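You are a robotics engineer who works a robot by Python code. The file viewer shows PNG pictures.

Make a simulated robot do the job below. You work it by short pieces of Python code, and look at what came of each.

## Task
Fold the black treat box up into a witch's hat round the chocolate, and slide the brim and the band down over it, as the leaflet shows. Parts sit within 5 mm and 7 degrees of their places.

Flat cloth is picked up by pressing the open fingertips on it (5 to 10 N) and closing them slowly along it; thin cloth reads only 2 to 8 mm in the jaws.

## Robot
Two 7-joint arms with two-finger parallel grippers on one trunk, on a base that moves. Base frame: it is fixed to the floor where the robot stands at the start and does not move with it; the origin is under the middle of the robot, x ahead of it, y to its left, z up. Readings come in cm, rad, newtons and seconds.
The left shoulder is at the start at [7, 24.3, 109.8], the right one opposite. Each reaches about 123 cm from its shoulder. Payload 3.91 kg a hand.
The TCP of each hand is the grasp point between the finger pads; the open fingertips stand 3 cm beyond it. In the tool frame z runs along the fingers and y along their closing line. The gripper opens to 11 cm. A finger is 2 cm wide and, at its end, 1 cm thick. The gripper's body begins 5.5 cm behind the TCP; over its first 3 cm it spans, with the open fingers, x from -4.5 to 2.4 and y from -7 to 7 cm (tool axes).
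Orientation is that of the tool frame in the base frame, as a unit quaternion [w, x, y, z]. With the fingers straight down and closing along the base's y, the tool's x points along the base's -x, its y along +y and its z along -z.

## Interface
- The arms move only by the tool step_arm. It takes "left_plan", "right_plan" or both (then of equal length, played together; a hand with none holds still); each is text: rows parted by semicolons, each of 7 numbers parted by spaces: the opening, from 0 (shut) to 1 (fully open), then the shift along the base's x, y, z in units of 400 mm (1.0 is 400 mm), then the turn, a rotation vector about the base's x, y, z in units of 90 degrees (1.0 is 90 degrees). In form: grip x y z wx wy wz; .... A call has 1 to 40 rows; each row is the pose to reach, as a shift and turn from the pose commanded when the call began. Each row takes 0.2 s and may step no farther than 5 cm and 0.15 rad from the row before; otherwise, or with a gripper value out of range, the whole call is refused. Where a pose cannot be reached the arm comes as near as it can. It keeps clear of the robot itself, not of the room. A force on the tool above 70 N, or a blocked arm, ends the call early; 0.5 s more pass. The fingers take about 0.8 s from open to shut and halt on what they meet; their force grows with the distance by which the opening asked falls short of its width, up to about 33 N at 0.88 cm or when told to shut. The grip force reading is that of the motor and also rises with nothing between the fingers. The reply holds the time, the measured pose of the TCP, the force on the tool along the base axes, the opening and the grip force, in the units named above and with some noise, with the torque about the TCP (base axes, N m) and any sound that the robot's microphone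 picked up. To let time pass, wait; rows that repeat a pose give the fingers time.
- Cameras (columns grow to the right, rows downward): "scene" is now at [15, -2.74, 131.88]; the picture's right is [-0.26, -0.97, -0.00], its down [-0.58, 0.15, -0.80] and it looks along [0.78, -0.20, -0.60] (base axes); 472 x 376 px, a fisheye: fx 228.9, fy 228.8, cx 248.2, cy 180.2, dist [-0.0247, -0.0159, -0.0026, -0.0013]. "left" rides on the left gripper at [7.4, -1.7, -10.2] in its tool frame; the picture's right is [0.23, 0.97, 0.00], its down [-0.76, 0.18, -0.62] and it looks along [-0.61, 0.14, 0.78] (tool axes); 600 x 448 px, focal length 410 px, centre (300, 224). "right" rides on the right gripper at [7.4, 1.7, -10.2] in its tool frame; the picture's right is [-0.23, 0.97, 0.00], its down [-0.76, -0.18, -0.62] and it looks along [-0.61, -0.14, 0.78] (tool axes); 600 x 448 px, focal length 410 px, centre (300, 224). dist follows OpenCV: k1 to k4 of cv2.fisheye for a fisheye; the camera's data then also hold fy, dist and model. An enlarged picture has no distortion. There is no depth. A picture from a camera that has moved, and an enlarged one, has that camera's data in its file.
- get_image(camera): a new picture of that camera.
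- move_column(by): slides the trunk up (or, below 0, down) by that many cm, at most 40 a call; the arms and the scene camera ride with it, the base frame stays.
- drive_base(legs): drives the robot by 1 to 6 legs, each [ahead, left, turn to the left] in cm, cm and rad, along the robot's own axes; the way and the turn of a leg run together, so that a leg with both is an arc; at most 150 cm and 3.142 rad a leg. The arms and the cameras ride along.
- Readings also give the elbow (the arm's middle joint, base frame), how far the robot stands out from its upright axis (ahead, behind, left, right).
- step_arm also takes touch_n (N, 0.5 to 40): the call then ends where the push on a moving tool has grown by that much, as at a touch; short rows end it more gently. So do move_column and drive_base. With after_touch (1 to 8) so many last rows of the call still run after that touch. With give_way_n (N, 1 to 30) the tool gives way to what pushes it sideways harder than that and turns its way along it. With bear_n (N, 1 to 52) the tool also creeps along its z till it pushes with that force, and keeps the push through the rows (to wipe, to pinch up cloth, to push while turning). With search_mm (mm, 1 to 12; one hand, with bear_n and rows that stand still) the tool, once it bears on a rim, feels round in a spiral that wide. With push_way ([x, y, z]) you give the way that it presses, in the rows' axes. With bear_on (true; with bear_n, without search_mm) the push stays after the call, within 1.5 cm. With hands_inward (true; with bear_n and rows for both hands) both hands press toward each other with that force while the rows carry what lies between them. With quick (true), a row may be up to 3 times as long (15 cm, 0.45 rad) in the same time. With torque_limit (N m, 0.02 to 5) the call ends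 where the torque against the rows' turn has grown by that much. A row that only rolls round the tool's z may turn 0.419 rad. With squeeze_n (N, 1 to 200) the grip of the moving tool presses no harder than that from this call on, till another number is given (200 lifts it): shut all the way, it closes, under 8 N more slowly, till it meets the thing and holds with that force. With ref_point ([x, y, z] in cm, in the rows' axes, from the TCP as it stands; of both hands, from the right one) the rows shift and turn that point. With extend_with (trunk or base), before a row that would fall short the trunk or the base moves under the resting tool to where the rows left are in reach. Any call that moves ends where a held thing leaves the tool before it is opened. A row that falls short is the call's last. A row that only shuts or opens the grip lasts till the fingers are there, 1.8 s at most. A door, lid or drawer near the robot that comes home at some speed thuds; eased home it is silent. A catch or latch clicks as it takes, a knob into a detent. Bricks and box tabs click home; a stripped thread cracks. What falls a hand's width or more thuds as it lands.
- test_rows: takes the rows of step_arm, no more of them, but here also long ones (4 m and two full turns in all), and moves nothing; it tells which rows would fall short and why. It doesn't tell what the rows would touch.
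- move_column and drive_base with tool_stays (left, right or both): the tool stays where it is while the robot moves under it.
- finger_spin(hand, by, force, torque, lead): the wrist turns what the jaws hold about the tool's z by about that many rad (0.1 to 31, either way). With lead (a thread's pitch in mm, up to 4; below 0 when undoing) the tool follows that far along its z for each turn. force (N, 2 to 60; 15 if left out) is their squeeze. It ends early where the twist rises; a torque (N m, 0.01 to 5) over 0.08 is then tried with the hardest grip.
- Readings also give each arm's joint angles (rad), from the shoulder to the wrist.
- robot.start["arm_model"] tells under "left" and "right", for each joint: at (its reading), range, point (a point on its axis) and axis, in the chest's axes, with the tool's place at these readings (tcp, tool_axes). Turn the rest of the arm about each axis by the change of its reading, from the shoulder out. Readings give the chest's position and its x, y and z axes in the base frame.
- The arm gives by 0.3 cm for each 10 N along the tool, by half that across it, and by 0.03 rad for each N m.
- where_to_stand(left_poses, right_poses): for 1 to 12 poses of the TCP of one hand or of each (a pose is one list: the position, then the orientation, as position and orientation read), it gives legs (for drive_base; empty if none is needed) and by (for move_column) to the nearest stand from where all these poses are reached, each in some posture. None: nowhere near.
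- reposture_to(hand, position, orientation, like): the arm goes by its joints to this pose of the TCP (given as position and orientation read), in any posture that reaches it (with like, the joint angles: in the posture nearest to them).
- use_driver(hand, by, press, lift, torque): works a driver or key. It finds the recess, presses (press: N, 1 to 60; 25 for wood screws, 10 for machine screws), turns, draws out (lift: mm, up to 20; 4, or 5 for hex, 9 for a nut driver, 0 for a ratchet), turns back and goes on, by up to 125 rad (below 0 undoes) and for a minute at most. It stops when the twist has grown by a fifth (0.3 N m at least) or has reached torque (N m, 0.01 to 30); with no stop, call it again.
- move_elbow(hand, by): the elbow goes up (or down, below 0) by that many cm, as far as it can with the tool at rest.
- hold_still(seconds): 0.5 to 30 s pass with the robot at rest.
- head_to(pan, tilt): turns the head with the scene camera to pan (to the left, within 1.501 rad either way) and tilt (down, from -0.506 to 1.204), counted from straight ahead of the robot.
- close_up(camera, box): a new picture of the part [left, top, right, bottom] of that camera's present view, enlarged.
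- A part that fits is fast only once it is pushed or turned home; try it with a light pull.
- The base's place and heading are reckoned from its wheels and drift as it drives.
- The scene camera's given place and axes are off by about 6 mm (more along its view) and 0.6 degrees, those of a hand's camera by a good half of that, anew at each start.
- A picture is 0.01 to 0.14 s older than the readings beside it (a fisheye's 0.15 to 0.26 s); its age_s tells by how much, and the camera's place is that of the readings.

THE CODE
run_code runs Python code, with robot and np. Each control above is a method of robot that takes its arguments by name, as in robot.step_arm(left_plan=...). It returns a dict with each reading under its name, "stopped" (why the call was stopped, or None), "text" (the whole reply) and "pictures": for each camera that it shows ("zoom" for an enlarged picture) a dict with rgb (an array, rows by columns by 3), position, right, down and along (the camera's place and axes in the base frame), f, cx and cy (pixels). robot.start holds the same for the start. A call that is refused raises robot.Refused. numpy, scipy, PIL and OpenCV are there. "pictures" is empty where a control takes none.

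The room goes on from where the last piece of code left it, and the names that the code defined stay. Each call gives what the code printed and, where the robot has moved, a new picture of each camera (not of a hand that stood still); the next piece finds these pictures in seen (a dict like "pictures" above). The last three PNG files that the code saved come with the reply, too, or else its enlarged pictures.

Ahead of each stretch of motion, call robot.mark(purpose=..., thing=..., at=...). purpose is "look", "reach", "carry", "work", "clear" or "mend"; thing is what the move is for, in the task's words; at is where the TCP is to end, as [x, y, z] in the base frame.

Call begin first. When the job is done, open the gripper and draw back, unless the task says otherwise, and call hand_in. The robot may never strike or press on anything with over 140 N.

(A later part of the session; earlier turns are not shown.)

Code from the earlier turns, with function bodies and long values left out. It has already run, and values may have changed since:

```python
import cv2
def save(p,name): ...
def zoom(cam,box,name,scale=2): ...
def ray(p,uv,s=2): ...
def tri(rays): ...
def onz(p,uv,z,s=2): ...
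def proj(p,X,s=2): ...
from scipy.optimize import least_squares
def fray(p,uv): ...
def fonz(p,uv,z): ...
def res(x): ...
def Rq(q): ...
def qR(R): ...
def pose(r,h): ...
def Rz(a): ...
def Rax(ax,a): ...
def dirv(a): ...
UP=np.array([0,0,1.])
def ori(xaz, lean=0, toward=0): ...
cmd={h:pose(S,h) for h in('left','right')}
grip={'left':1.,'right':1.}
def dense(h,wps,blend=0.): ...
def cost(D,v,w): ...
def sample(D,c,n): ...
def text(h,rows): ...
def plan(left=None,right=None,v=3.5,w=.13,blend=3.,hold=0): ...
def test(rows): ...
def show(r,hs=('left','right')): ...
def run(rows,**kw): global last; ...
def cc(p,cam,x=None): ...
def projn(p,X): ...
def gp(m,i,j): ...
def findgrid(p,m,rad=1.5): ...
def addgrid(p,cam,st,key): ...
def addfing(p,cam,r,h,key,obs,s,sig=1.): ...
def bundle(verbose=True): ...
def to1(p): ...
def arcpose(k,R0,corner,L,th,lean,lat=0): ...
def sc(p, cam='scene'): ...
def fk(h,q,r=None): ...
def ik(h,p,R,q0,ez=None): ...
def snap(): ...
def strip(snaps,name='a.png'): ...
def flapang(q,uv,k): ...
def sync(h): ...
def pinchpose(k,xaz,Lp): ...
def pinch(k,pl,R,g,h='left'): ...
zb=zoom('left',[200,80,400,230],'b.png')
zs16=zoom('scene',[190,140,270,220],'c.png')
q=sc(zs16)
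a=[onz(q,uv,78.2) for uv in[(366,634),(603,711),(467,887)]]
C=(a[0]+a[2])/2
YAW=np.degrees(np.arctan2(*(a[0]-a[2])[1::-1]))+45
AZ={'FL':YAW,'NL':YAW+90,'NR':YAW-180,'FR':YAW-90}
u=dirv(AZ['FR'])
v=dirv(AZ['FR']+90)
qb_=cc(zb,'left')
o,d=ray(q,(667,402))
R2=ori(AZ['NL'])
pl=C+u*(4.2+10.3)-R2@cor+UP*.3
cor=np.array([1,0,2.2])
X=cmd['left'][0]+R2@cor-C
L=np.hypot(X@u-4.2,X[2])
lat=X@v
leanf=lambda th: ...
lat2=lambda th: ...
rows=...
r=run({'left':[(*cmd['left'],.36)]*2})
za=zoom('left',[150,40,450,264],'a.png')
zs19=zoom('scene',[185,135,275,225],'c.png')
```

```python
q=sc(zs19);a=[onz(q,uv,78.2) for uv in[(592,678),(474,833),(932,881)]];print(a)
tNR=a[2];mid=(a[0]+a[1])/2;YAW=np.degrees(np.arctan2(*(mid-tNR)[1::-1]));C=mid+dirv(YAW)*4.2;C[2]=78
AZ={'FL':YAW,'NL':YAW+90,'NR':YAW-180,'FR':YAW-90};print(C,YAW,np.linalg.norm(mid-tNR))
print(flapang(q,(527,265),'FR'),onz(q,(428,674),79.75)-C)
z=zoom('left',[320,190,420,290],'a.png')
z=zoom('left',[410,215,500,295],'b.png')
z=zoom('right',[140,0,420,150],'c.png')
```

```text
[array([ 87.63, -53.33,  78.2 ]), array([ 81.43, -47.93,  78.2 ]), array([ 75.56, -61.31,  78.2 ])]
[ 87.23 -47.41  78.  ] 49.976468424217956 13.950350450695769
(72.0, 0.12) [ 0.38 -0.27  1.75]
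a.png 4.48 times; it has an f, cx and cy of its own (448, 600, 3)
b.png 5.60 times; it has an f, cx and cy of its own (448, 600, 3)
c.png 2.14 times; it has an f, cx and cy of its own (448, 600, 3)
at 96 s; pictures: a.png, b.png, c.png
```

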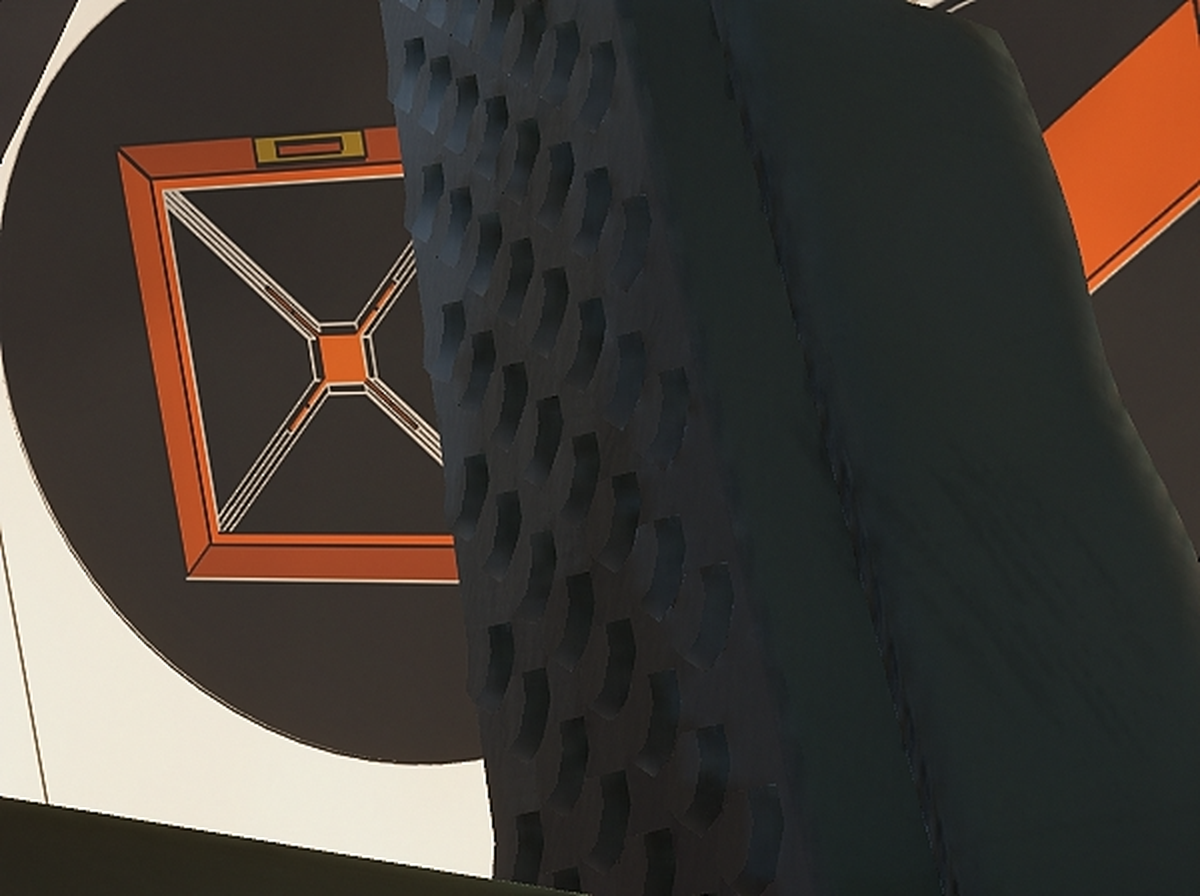

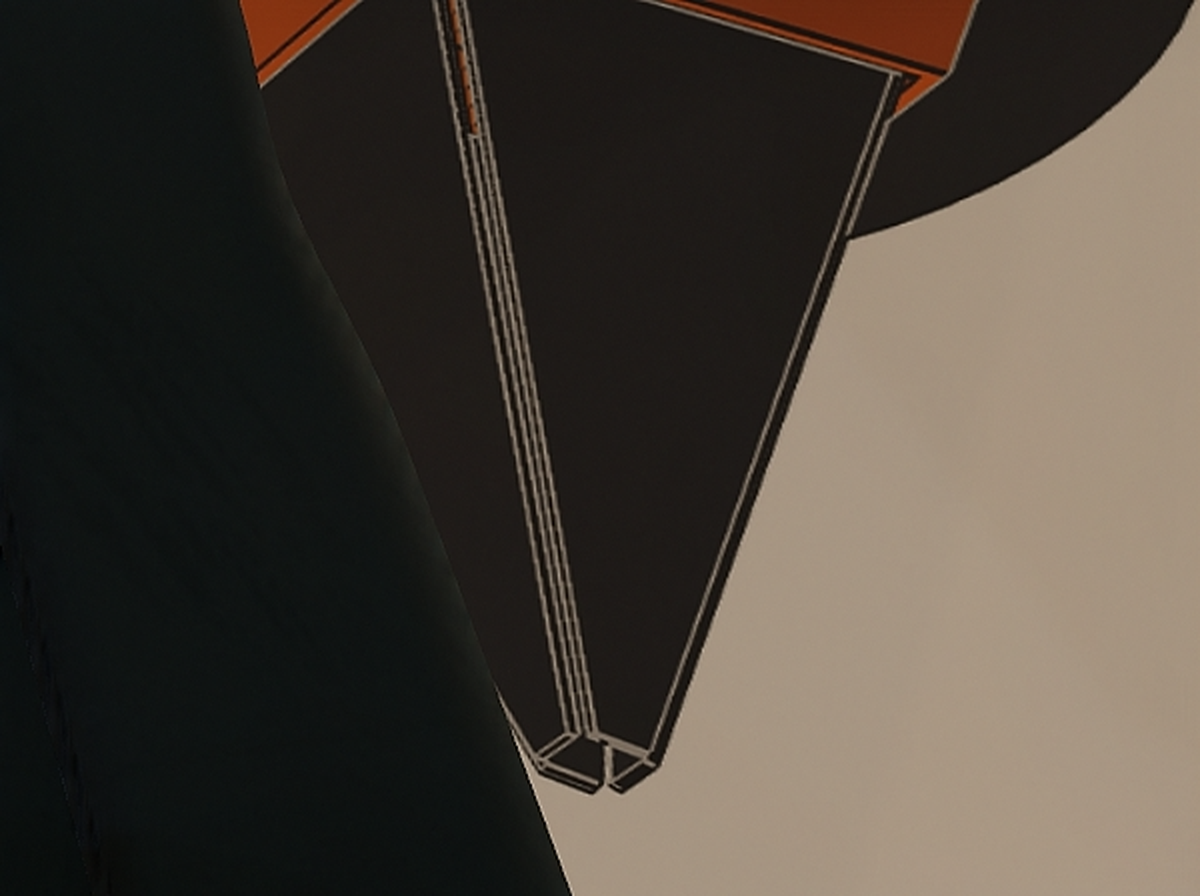

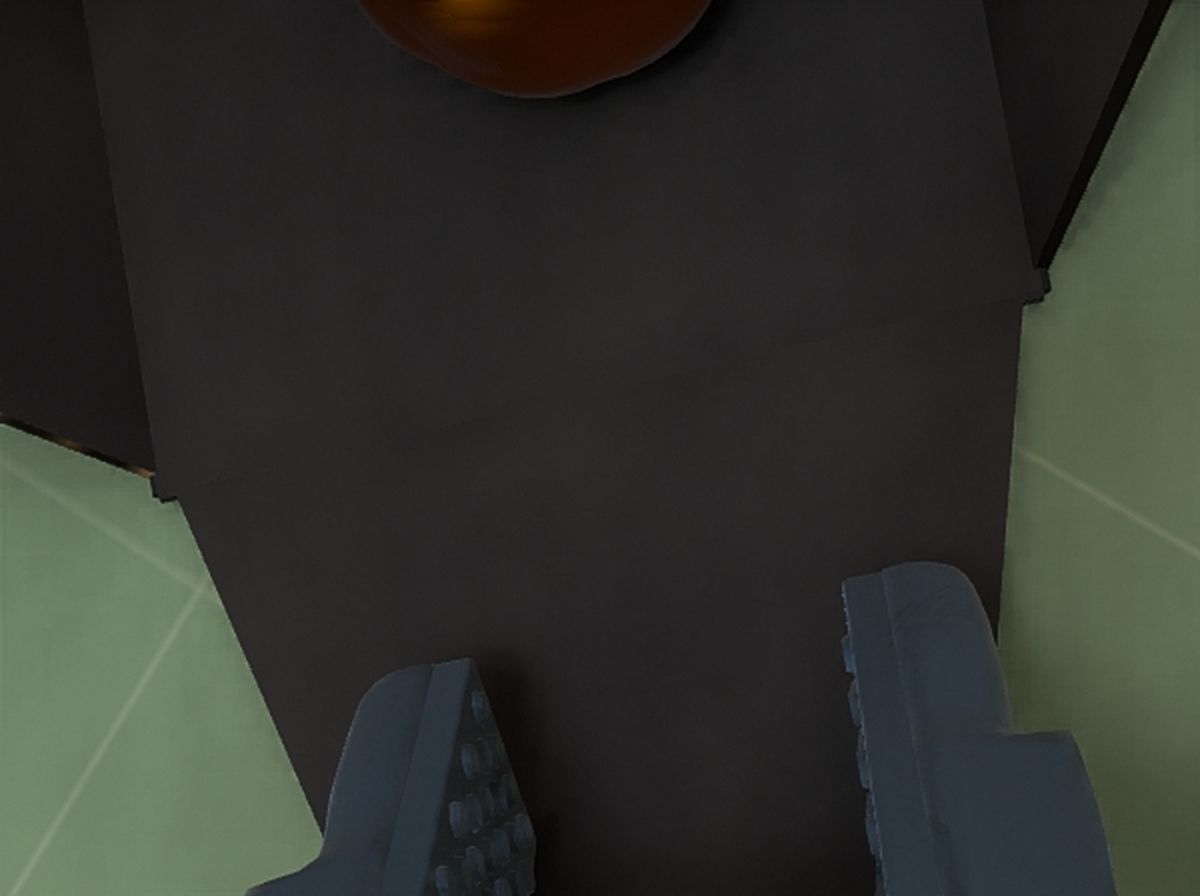

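```python
zA=zoom('scene',[204,180,246,222],'a.png')
zB=zoom('left',[220,0,420,120],'b.png')
zC=z
def outline(p):
    im=p['rgb'].astype(float);m=((im[...,0]>1.55*im[...,1])&(im[...,0]>2.6*im[...,2])&(im[...,0]>22)).astype(np.uint8)
    m=cv2.morphologyEx(m,cv2.MORPH_OPEN,np.ones((3,3)));c=max(cv2.findContours(m,cv2.RETR_EXTERNAL,cv2.CHAIN_APPROX_NONE)[0],key=cv2.contourArea)
    c=cv2.convexHull(c)[:,0];return c[c[:,1]>2]
u=dirv(AZ['FR']);v=dirv(AZ['FL'])
for nm,p,cam in(('scene',zA,'scene'),('left',zB,'left'),('right',zC,'right')):
    q=sc(p) if cam=='scene' else cc(p,cam);c=outline(p);rs=[ray(q,x,1) for x in c]
    f=lambda x:[np.linalg.norm(np.cross(np.array([x[0],x[1],79.75])-o,d))-(x[2] if cam=='scene' else 1.97) for o,d in rs]
    s=least_squares(f,[C[0],C[1],1.97],loss='soft_l1',f_scale=.03);X=np.array([s.x[0],s.x[1],78])-C;print(nm,len(c),s.x,X@u,X@v,np.std(s.fun))
q=cc(zC,'right');a=np.array([onz(q,x,78.2) for x in[(152,495),(1051,291)]])-C;print(a@u,a@v)
```

```text
a.png 7.69 times; it has an f, cx and cy of its own (472, 472, 3)
b.png 3.00 times; it has an f, cx and cy of its own (448, 600, 3)
scene 37 [ 87.65 -47.66   1.96] 0.4787056063570931 0.08086417592115176 0.036936617576063466
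left 31 [ 87.57 -47.74   1.97] 0.4681138237775892 -0.0351425131131646 0.03920053025212158
right 20 [ 87.94 -47.54   1.97] 0.6262059677728755 0.35753273734234625 0.009671254153547646
[-4.29  4.31] [-3.86 -3.95]
at 96 s; pictures: a.png, b.png
```

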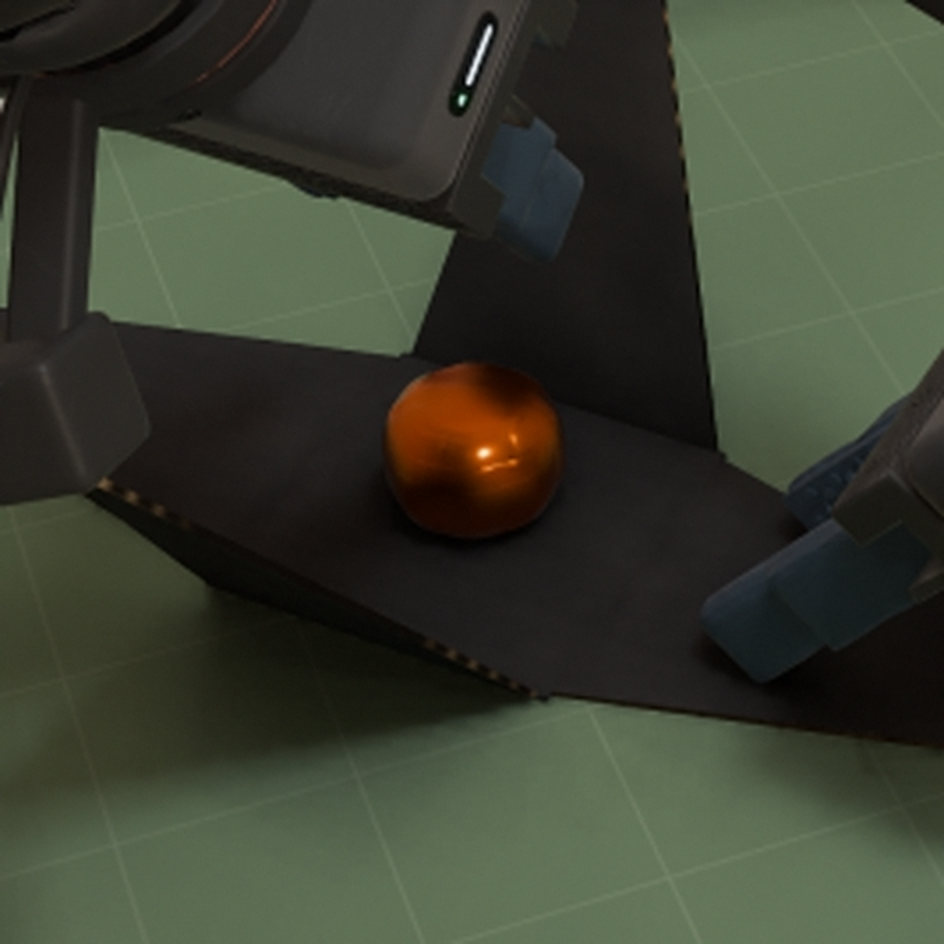

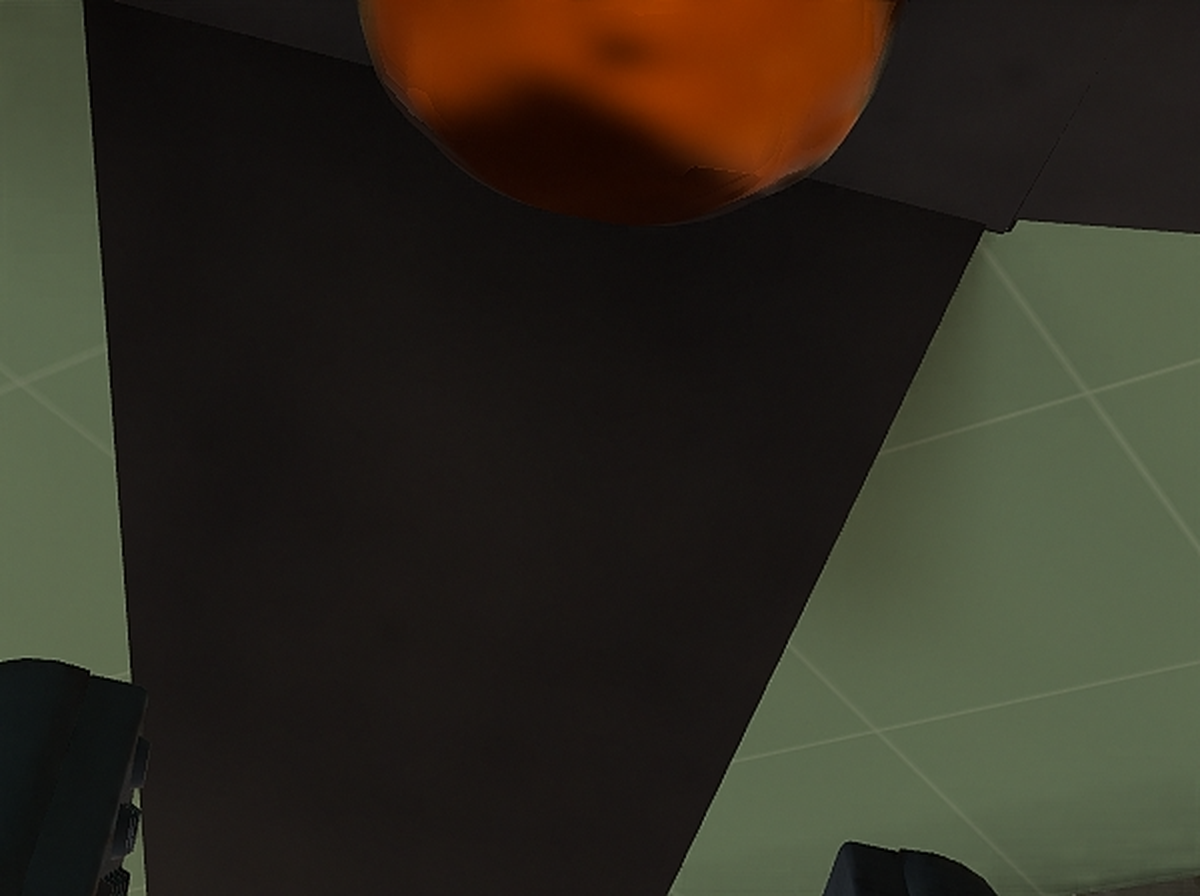

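```python
q=sc(zA);a=np.array([onz(q,x,78.2) for x in[(402,353),(725,457),(543,695)]]);print((a-C)@u,(a-C)@v)
X=onz(cc(zB,'left'),(1009,233),78.2)-C;print(X@u,X@v)
Rv=ori(AZ['NL']);sync('left')
pc=C+u*.48+v*.03+UP*3.8
robot.mark(purpose='mend',thing='chocolate',at=list(pc))
r=run(plan(left=[(pc+UP*6,Rv,.47),(pc,Rv,.47)],v=2.2,blend=2))
sync('left');p=cmd['left'][0]
r=run({'left':[(p,Rv,0.)]},squeeze_n=6)
p=pose(r,'left')[0];cmd['left']=(p,Rv);print((p-C)@u,(p-C)@v)
p2=p-u*.45-v*((p-C)@v)
r=run({'left':[(p+UP*.15,Rv,0),((p+p2)/2+UP*.25,Rv,0),(p2+UP*.15,Rv,0),(p2,Rv,0),(p2,Rv,0)]})
zA2=zoom('scene',[204,180,246,222],'a.png')
zB2=zoom('left',[100,0,500,298],'b.png')
zC2=zoom('right',[140,0,420,150],'c.png')
```

```text
[ 4.2   4.06 -4.19] [ 4.25 -4.26 -4.09]
4.323909890852025 4.127726757044845
t 98.2 stopped: None []
left [ 87.59 -47.78  81.77] err [-0.03 -0.08 -0.03] rot [ 0.    0.   -0.22] F [0.1, -0.6, 0.4] T [0.02, 0.01, -0.02] w 5.09 gf 0.1 
   q [1.93, 0.175, -2.178, 1.684, -1.236, 1.019, -2.539] elbow [71.66, -6.71, 126.45]
t 99.7 stopped: None []
left [ 87.59 -47.82  81.81] err [ 0.   -0.04  0.04] rot [ 0.29  0.14 -0.22] F [0.7, -0.3, 0.8] T [0.02, -0.03, -0.01] w 3.75 gf 5.3 
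   q [1.929, 0.173, -2.176, 1.682, -1.232, 1.025, -2.541] elbow [71.85, -6.85, 126.48]
0.534996092133162 -0.08355928666143149
t 101.0 stopped: None []
left [ 87.27 -47.47  81.83] err [-0.03 -0.    0.02] rot [ 0.29  0.14 -0.22] F [-0.5, -0.1, 0.7] T [0.03, 0.01, 0.02] w 3.78 gf 4.4 
   q [1.932, 0.182, -2.178, 1.695, -1.237, 1.021, -2.536] elbow [71.47, -6.65, 126.55]
a.png 7.69 times; it has an f, cx and cy of its own (472, 472, 3)
b.png 1.50 times; it has an f, cx and cy of its own (448, 600, 3)
c.png 2.14 times; it has an f, cx and cy of its own (448, 600, 3)
at 101 s; pictures: scene, left, a.png, b.png, c.png
```

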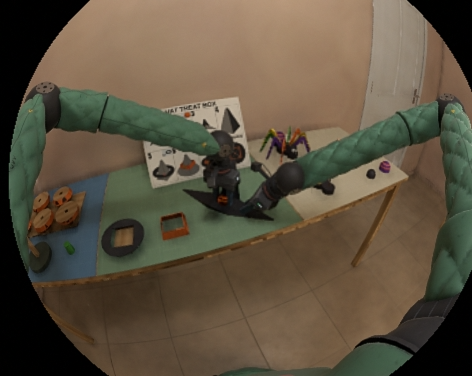

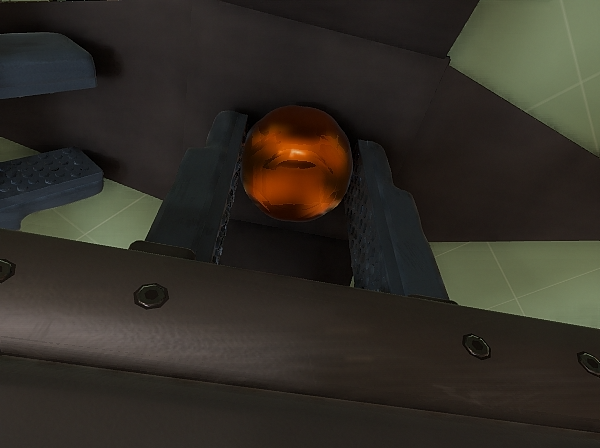

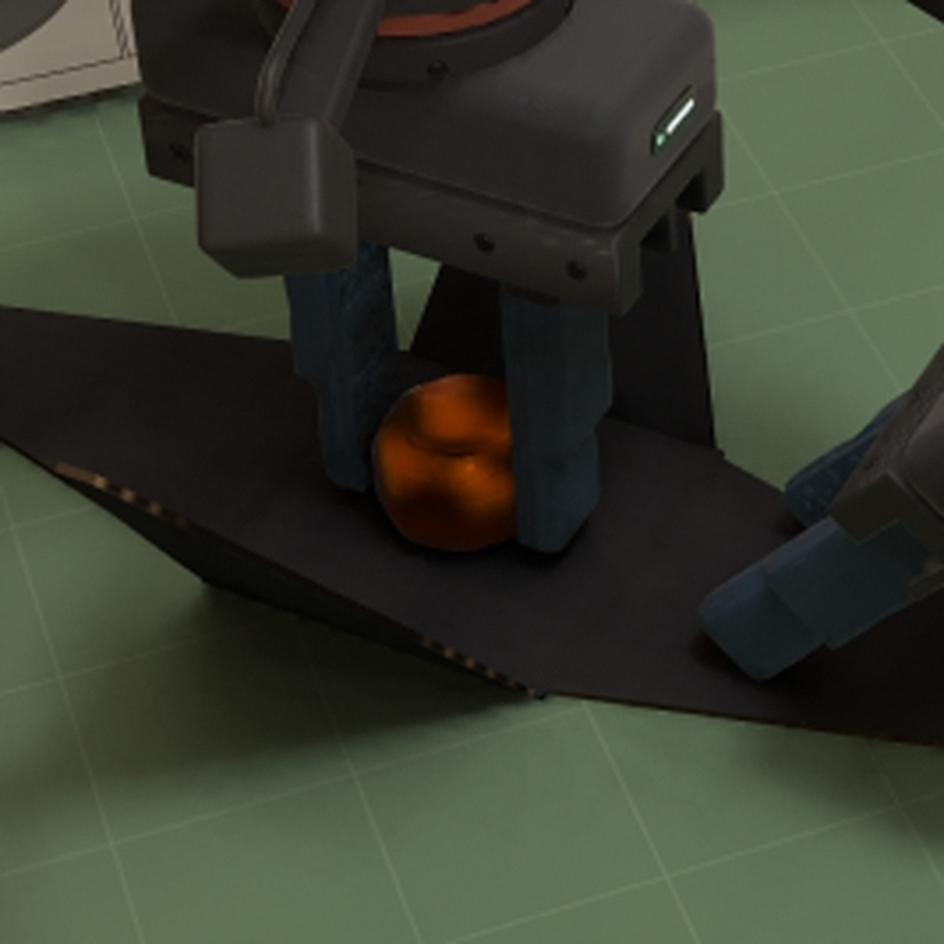

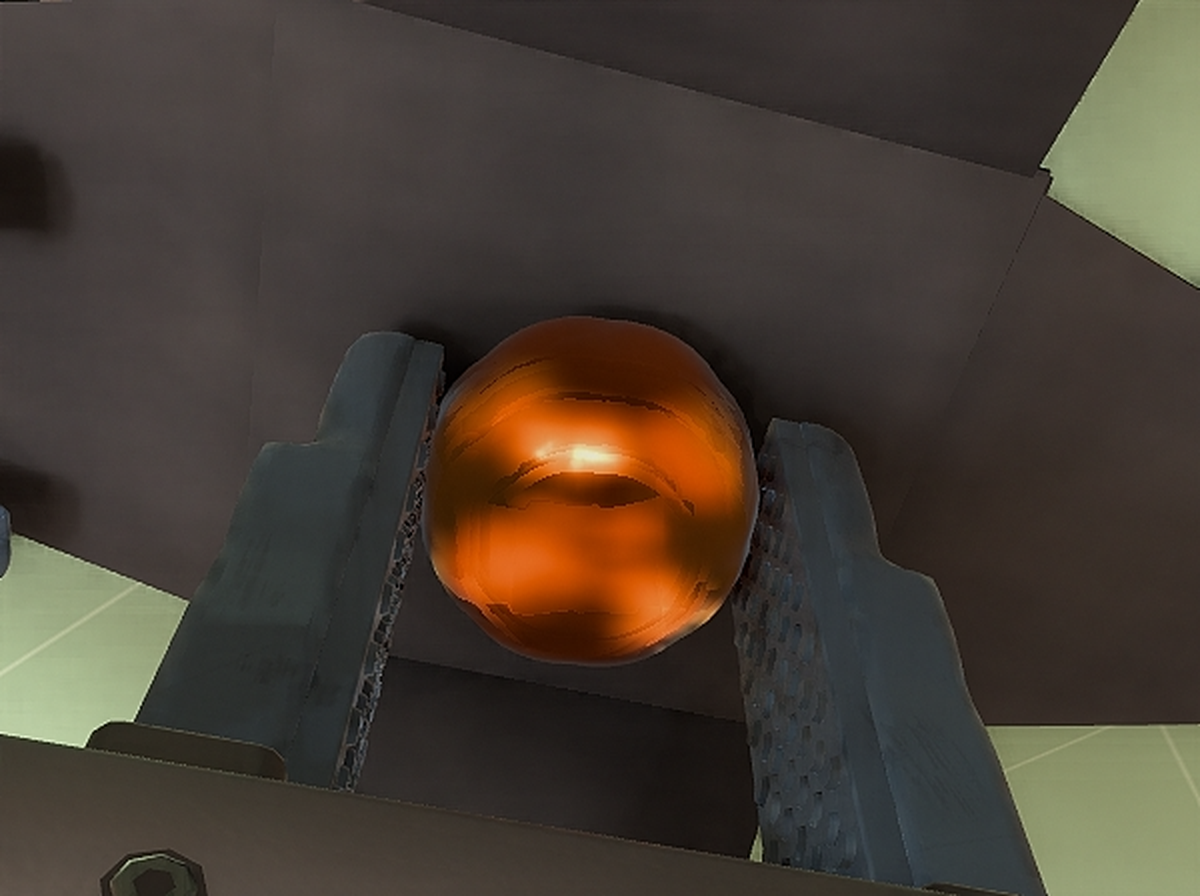

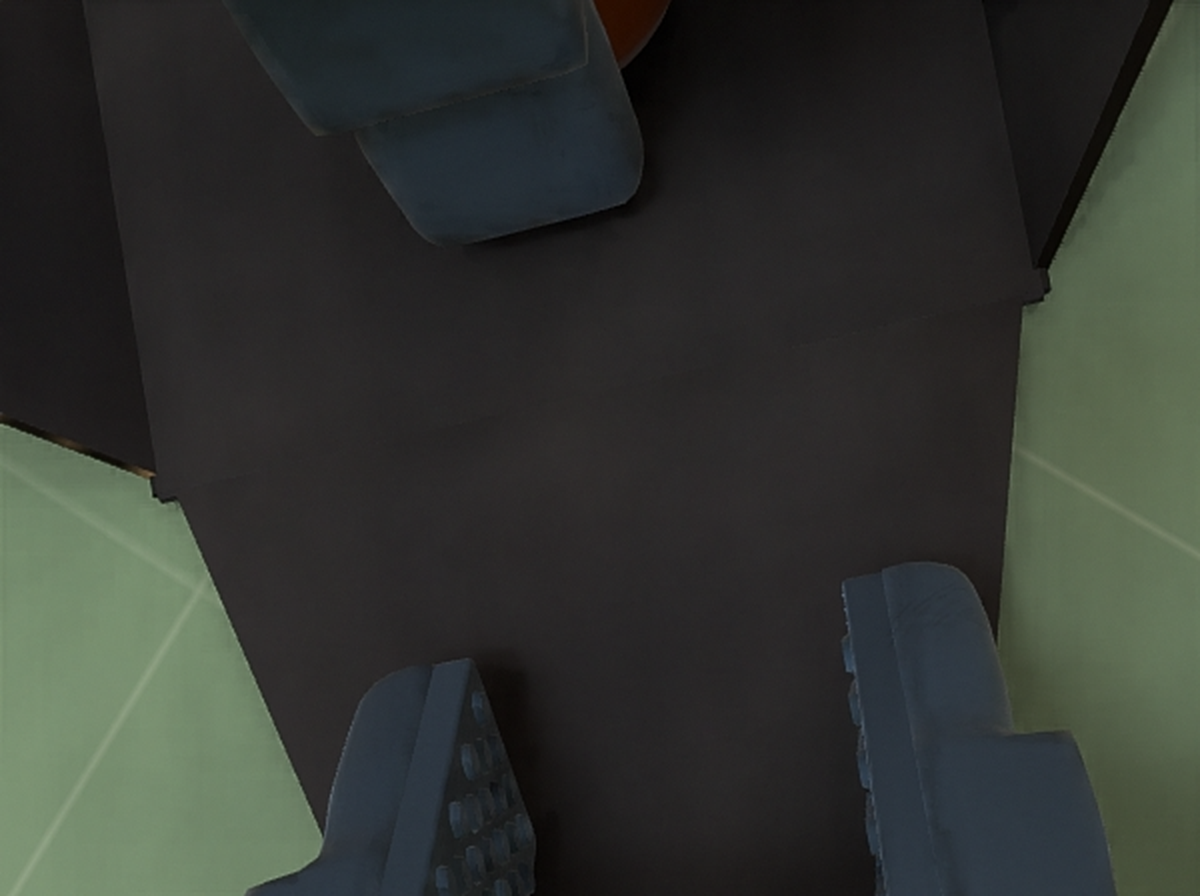

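```python
q=cc(zB2,'left');X=onz(q,(590,490),79.75)-C;a=np.array([onz(q,x,78.2) for x in[(1052,180),(600,64),(500,678),(264,200),(980,340)]])-C;print(X@u,X@v,a@u,a@v)
def pushpose(k,R0,cor,s,th,lean=0):
    # 'cor' (a tool point) lies on the flap's outer face, s cm from the crease
    u=dirv(AZ[k]);t=np.radians(th);X=C+u*4.2+UP*.1+s*(u*np.cos(t)+UP*np.sin(t))-.1*(-u*np.sin(t)+UP*np.cos(t))
    R=Rax(np.cross(u,UP),lean)@R0;return X-R@cor,R
un=dirv(AZ['NL'])
robot.mark(purpose='clear',thing='chocolate',at=list(cmd['left'][0]+UP*6))
run({'left':[(*cmd['left'],.47)]})
p0=pushpose('NL',Rv,np.array([-1,0,1.]),14,56)[0]+un*.7
rows=plan(left=[(C+UP*11.5+un*1.,Rv,.47),(p0-un*2.5,Rv,.3),(p0,Rv,.22)],blend=3)
robot.mark(purpose='reach',thing='first flap of the treat box',at=list(p0))
r=run({'left':rows['left']+[(p0,Rv,0.02)]},squeeze_n=200)
wp=[pushpose('NL',Rv,np.array([-1,0,1.]),14,th) for th in range(58,91,4)]+[pushpose('NL',Rv,np.array([-1,0,3.]),12,th) for th in range(92,129,4)]
robot.mark(purpose='work',thing='first flap of the treat box',at=list(wp[-1][0]))
r=run(plan(left=wp,v=1.8,blend=0))
zA2=zoom('scene',[190,150,260,222],'a.png')
```

```text
0.05173160841687145 -0.2486931235378359 [-4.04 -4.05  4.29 -1.84 -2.14] [ 4.02 -1.09 -0.64 -4.42  4.02]
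t 101.5 stopped: None []
left [ 87.27 -47.43  81.79] err [-0.03  0.04 -0.02] rot [ 0.14 -0.29 -0.22] F [0.1, -0.8, -0.7] T [-0.04, 0.02, 0.02] w 5.18 gf 0.1 
   q [1.934, 0.182, -2.182, 1.7, -1.246, 1.016, -2.529] elbow [71.24, -6.34, 126.6]
t 104.0 stopped: None []
left [ 76.58 -38.51  90.63] err [-0.08  0.02 -0.02] rot [ 0.11 -0.04  0.25] F [-0.4, -0.8, -0.2] T [0.01, 0.01, 0.0] w 0.14 gf 0.0 
   q [2.131, 0.377, -2.187, 2.051, -1.241, 1.021, -2.421] elbow [64.96, 3.7, 135.21]
t 106.8 stopped: None []
left [ 88.84 -48.63  90.49] err [-0.01  0.14 -0.13] rot [0.15 0.07 0.25] F [-0.3, 0.7, -0.5] T [0.02, 0.0, -0.01] w 0.14 gf 0.1 
   q [2.011, 0.185, -2.117, 1.656, -1.14, 1.115, -2.588] elbow [70.42, -6.09, 130.55]
a.png 6.34 times; it has an f, cx and cy of its own (472, 472, 3)
at 107 s; pictures: scene, left, a.png
```

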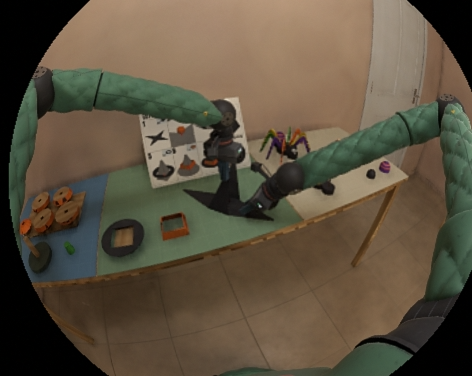

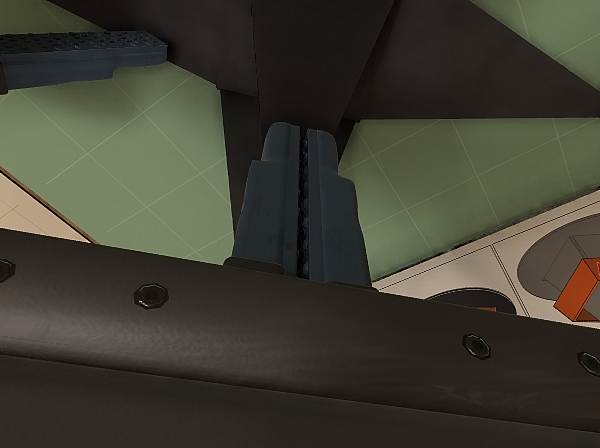

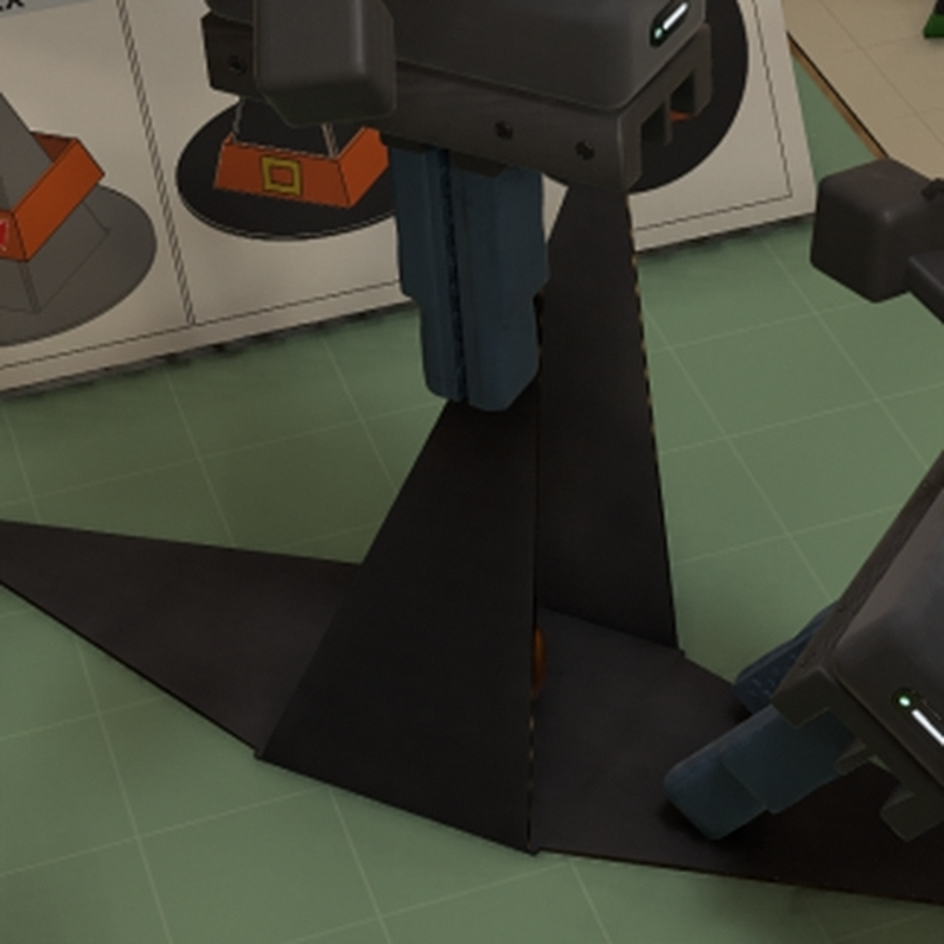

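```python
pl,R2,cor=pinchpose('FL',AZ['NR']+360,10.3)
u=dirv(AZ['FL']);v=dirv(AZ['FL']+90)
p=cmd['left'][0]
rows=plan(left=[(p+UP*1.2,Rv,.34),(C+u*7+UP*13.5,ori(AZ['NL']+30),.34),(pl+UP*1.3,R2,.34)],blend=2);t=test(rows)
robot.mark(purpose='reach',thing='third flap of the treat box',at=list(pl))
r=run(rows)
zl20=zoom('left',[150,0,450,224],'a.png')
ql=cc(zl20,'left');print([proj(ql,C+u*18.2+v*s+UP*.2) for s in(.39,-.39)])
zs20=zoom('scene',[175,145,265,230],'b.png')
```

```text
16 rows: every row is in reach
t 110.4 stopped: None []
left [ 97.1  -35.68  82.37] err [-0.02 -0.04  0.03] rot [0.09 0.01 0.08] F [0.3, -0.6, -0.2] T [-0.01, -0.04, 0.0] w 3.75 gf 0.1 
   q [1.901, 0.325, -2.192, 1.574, -1.272, 1.094, -1.182] elbow [70.5, 1.16, 124.35]
a.png 2.00 times; it has an f, cx and cy of its own (448, 600, 3)
[array([578.63, 763.45]), array([507.37, 749.25])]
b.png 4.99 times; it has an f, cx and cy of its own (472, 472, 3)
at 110 s; pictures: scene, left, a.png, b.png
```

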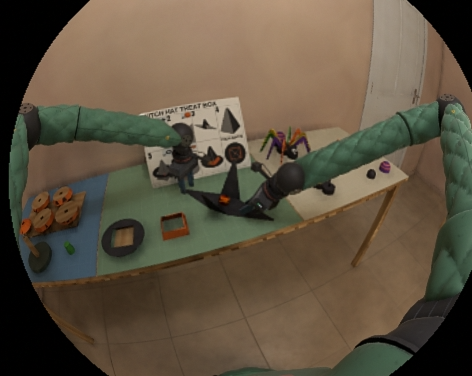

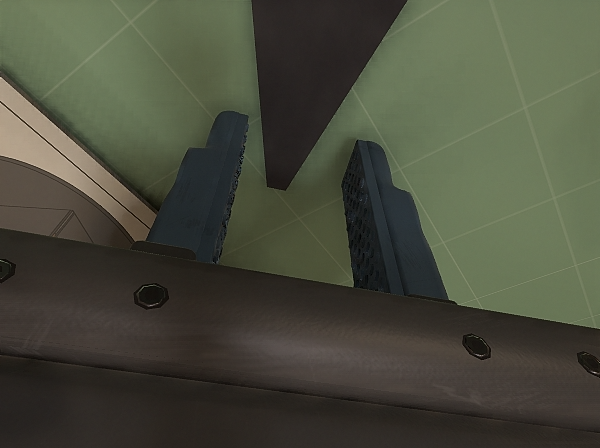

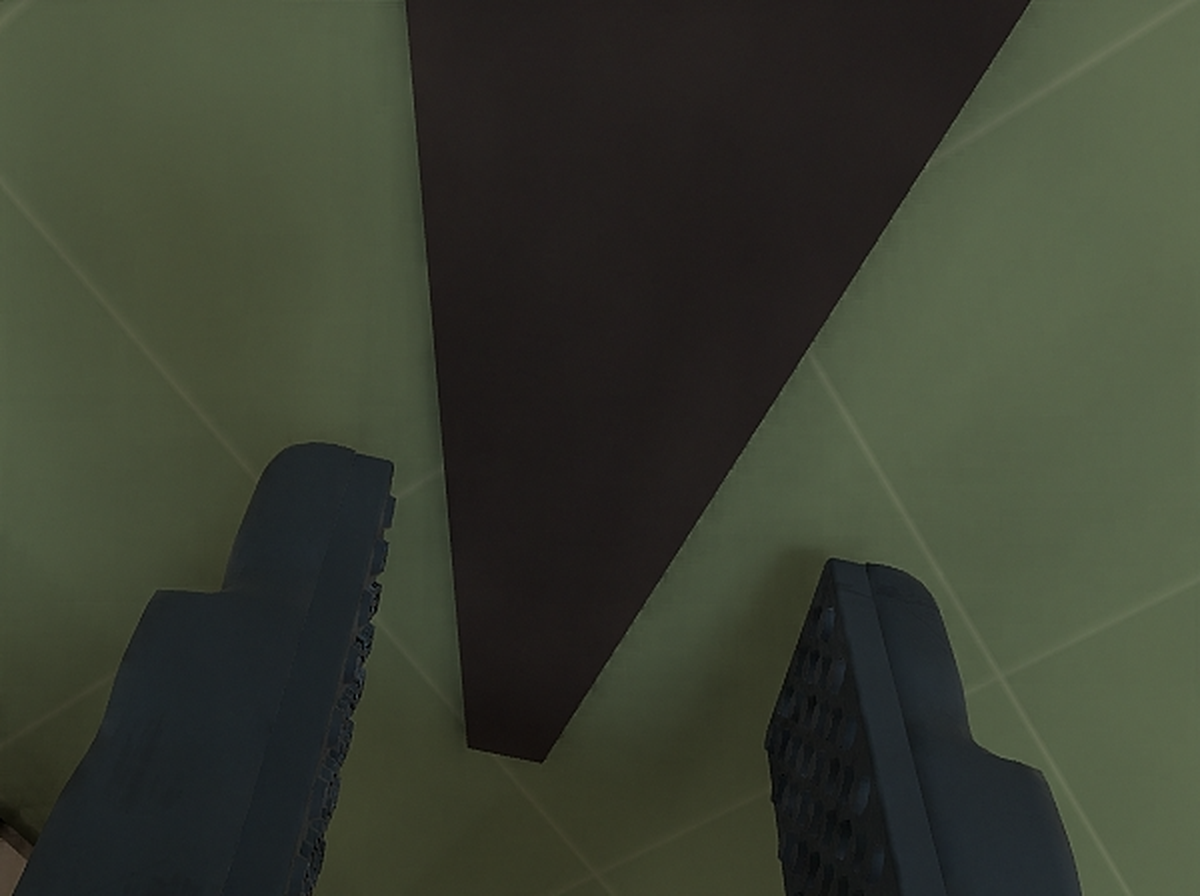

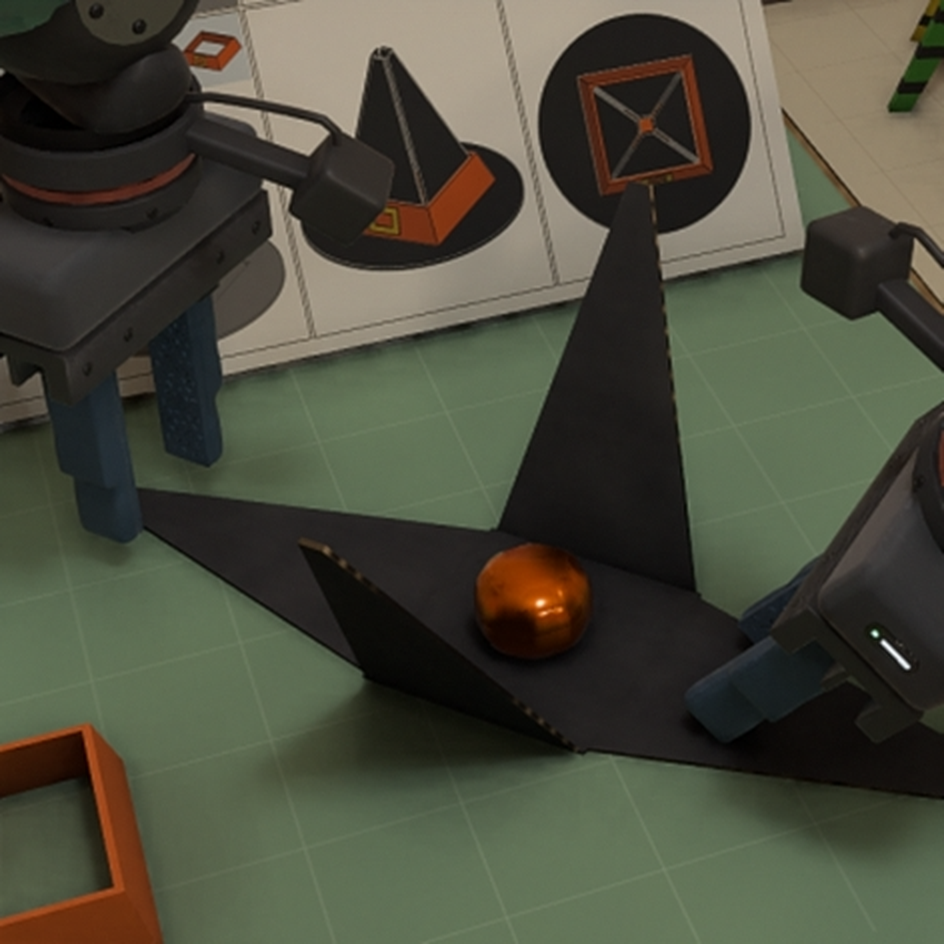

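```python
def setstar(q,obs):
    # obs: (azimuth from the FL flap, radius, pixel)
    global C,YAW,AZ
    X=[onz(o[3] if len(o)>3 else q,o[2],78.2) for o in obs]
    s=least_squares(lambda x:np.ravel([(np.array([x[0],x[1],0])+dirv(x[2]+o[0])*o[1]-P_)[:2] for o,P_ in zip(obs,X)]),[C[0],C[1],YAW])
    C=np.array([s.x[0],s.x[1],78.]);YAW=s.x[2];AZ={'FL':YAW,'NL':YAW+90,'NR':YAW-180,'FR':YAW-90};print('star',C,YAW,s.fun)
q=sc(zs20);setstar(q,[(-45,5.94,(494,528)),(-135,5.94,(702,594)),(135,5.94,(583,751)),(45,5.94,(361,675)),(0,18.2,(505.5,754),ql)])
print(flapang(q,(315,546),'NL'),flapang(q,(639,183),'FR'),onz(q,(532,601),79.75)-C)
```

```text
star [ 87.27 -47.4   78.  ] 48.93010864300062 [ 0.03 -0.02 -0.01  0.04 -0.02  0.06  0.06 -0.08 -0.06 -0.  ]
(62.2, 0.25) (72.1, 0.01) [-0.09  0.03  1.75]
at 110 s; pictures: none, as the robot has not moved
```

```python
u=dirv(AZ['FL']);v=dirv(AZ['FL']+90)
pl,R2,cor=pinchpose('FL',AZ['NR']+360,10.3)
r=pinch('FL',pl,R2,.34)
cor[2]=2.9;X=pose(r,'left')[0]+R2@cor-C;L=X@u-4.2;lat=X@v;print(L,lat,X[2])
robot.mark(purpose='work',thing='third flap of the treat box',at=list(arcpose('FL',R2,cor,L,7,5,lat)[0]))
r=run({'left':[(*arcpose('FL',R2,cor,L+.03*min(1,th/5),th,th*.7,lat),0.) for th in(0,.8,1.8,3,4.3,5.6,7,7)]});print(r.get('left_mean force'))
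zb=zoom('left',[200,80,400,230],'b.png')
zs21=zoom('scene',[170,170,220,215],'c.png')
```

```text
t 111.1 stopped: None []
left [ 97.35 -35.78  81.03] err [-0.01  0.03 -0.01] rot [0.06 0.13 0.15] F [-0.2, -0.5, 1.9] T [-0.01, -0.02, 0.0] w 3.71 gf 0.0 
   q [1.881, 0.319, -2.194, 1.562, -1.283, 1.087, -1.201] elbow [71.12, 1.09, 123.37]
t 112.1 stopped: None []
left [ 97.35 -35.77  81.02] err [-0.01  0.04 -0.02] rot [ 0.   -0.02  0.15] F [-1.9, 0.1, 8.0] T [-0.1, 0.06, -0.03] w 3.71 gf 0.1 
   q [1.878, 0.321, -2.192, 1.56, -1.285, 1.086, -1.203] elbow [71.19, 0.77, 123.5]
[-0.91, -0.34, 7.54]
t 113.8 stopped: None []
left [ 97.39 -35.62  81.12] err [0.04 0.15 0.1 ] rot [ 0.05 -0.12  0.1 ] F [2.7, 1.9, 8.2] T [-0.01, 0.0, -0.01] w 2.51 gf 11.0 
   q [1.878, 0.319, -2.192, 1.559, -1.286, 1.087, -1.201] elbow [71.0, 1.06, 123.34]
10.460102102366179 0.10692092397537348 0.17914077004728313
t 115.6 stopped: None []
left [ 97.26 -36.01  82.19] err [ 0.06 -0.17 -0.14] rot [0.35 0.12 0.11] F [2.0, 3.6, -0.7] T [0.07, -0.08, -0.03] w 2.47 gf 11.6 
   q [1.916, 0.291, -2.22, 1.583, -1.34, 1.101, -1.14] elbow [71.0, -0.68, 125.42]
None
b.png 2.99 times; it has an f, cx and cy of its own (448, 600, 3)
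c.png 7.69 times; it has an f, cx and cy of its own (472, 472, 3)
at 116 s; pictures: scene, left, b.png, c.png
```

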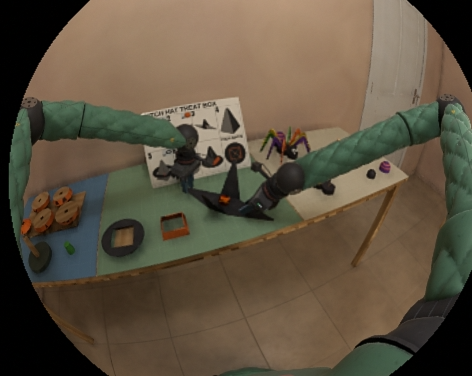

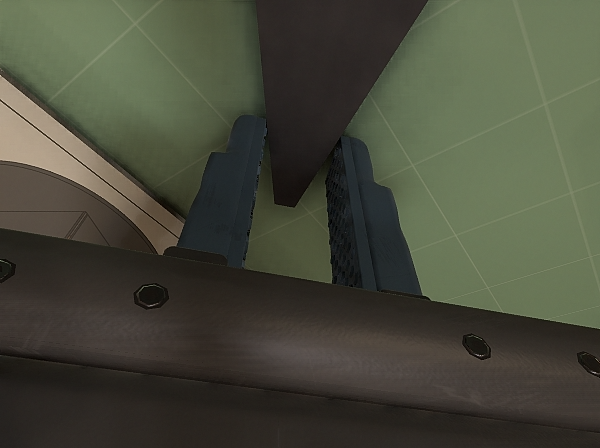

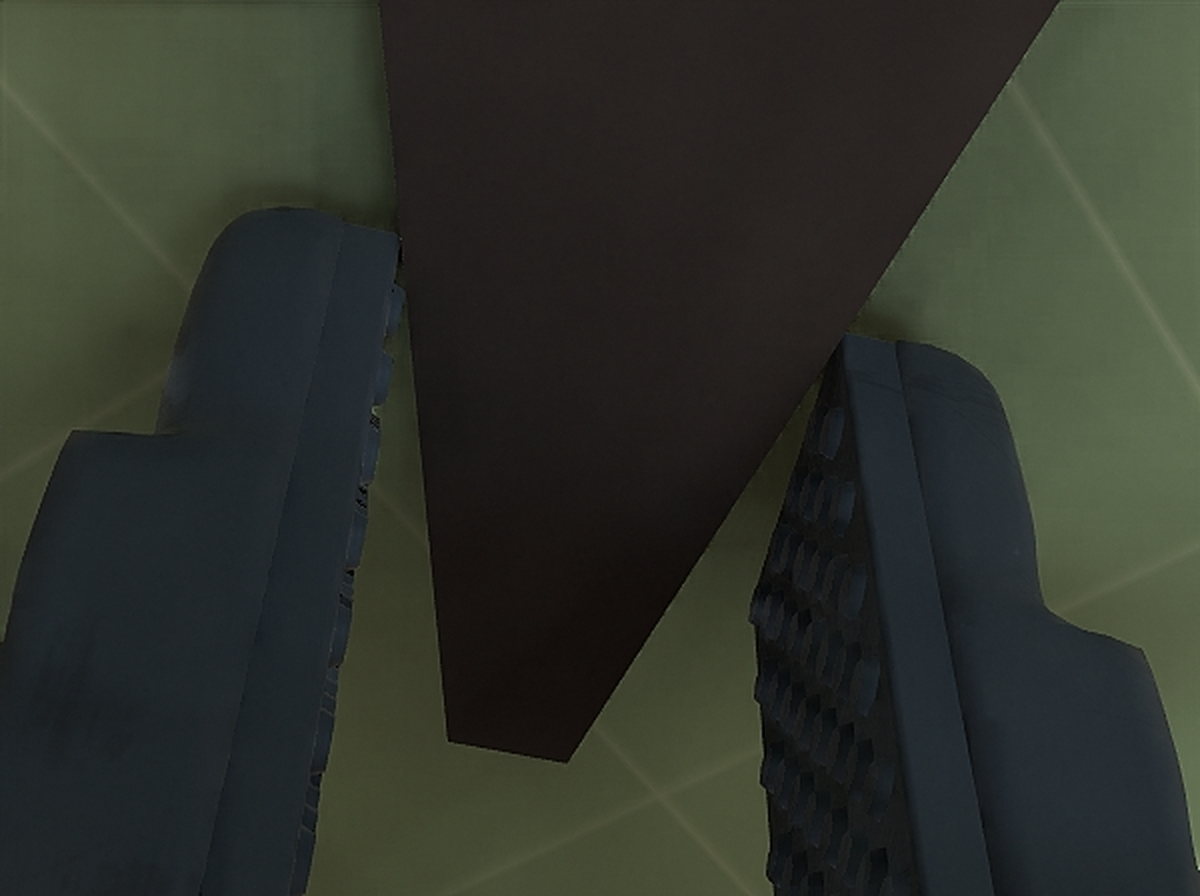

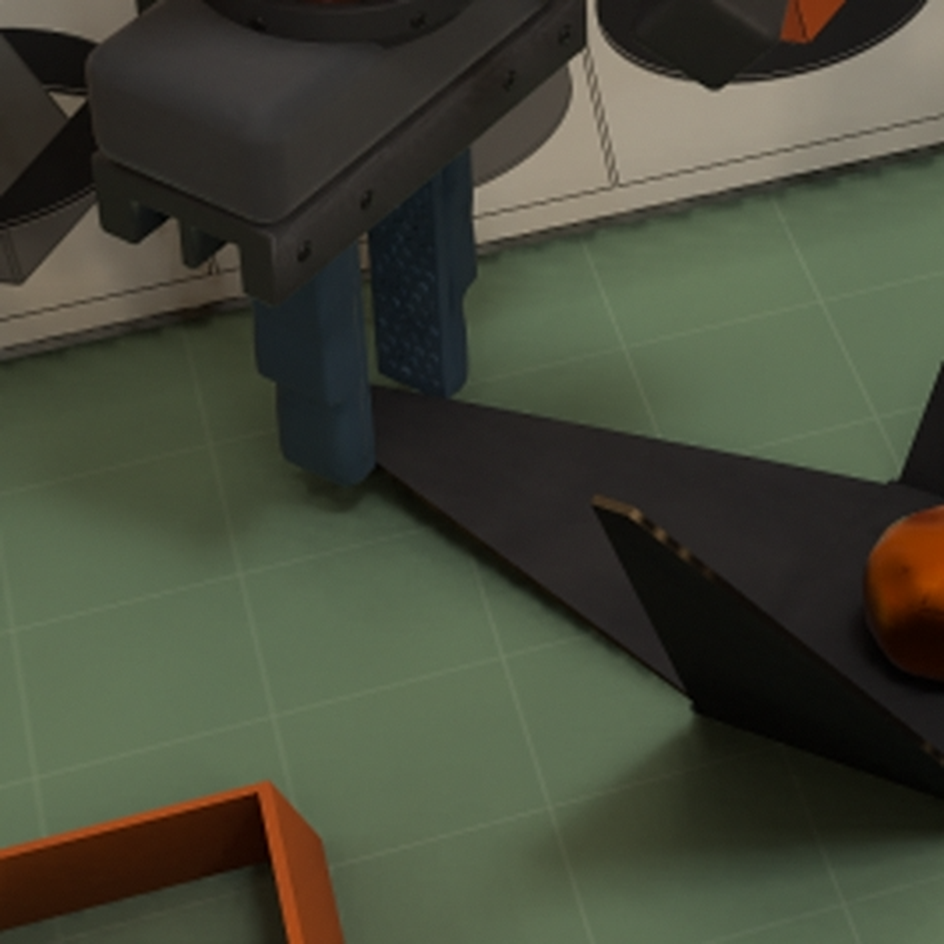

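```python
r=run({'left':[(*arcpose('FL',R2,cor,L+.04,th,th*.7,lat),0.) for th in(8,9.3,10.6,12,12,12,12,12)]});print(r.get('left_mean force'))
R3=ori(AZ['NR']+360);pl=C+u*(4.2+10.3)-R3@np.array([1,0,3.])+UP*.15
robot.mark(purpose='reach',thing='third flap of the treat box',at=list(pl))
sync('left');p,Rc=cmd['left'];grip['left']=.31
rows=plan(left=[(pl,R3,.31)],v=1.2);rows['left']=[(p,Rc,.31)]+rows['left']
r=run(rows)
zb=zoom('left',[200,80,400,230],'a.png')
r=run({'left':[(pl,R3,0.)]*2},squeeze_n=10)
zb2=zoom('left',[200,80,400,230],'b.png')
zs21=zoom('scene',[170,170,220,215],'c.png')
```

```text
t 117.3 stopped: None []
left [ 97.14 -36.04  83.13] err [ 0.15  0.04 -0.14] rot [0.04 0.06 0.24] F [2.1, 1.0, 0.9] T [0.07, -0.1, 0.02] w 2.47 gf 12.6 
   q [1.93, 0.283, -2.217, 1.602, -1.393, 1.129, -1.087] elbow [70.83, -0.61, 126.32]
[2.76, 2.53, 0.55]
t 119.2 stopped: None []
left [ 97.3  -35.92  81.11] err [-0.15 -0.21 -0.04] rot [ 0.25 -0.27 -0.  ] F [-0.5, 0.3, 0.9] T [-0.01, -0.03, 0.01] w 3.46 gf 0.0 
   q [1.85, 0.344, -2.147, 1.555, -1.283, 1.11, -1.22] elbow [71.04, 1.8, 122.06]
a.png 2.99 times; it has an f, cx and cy of its own (448, 600, 3)
t 120.5 stopped: None []
left [ 97.35 -35.72  81.18] err [-0.1  -0.01  0.03] rot [ 0.46 -0.17  0.1 ] F [4.5, 3.0, -0.8] T [0.1, -0.13, 0.03] w 2.63 gf 9.1 
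   q [1.85, 0.342, -2.147, 1.553, -1.285, 1.114, -1.218] elbow [71.1, 2.17, 121.82]
b.png 2.99 times; it has an f, cx and cy of its own (448, 600, 3)
c.png 7.69 times; it has an f, cx and cy of its own (472, 472, 3)
at 121 s; pictures: scene, left, a.png, b.png, c.png
```

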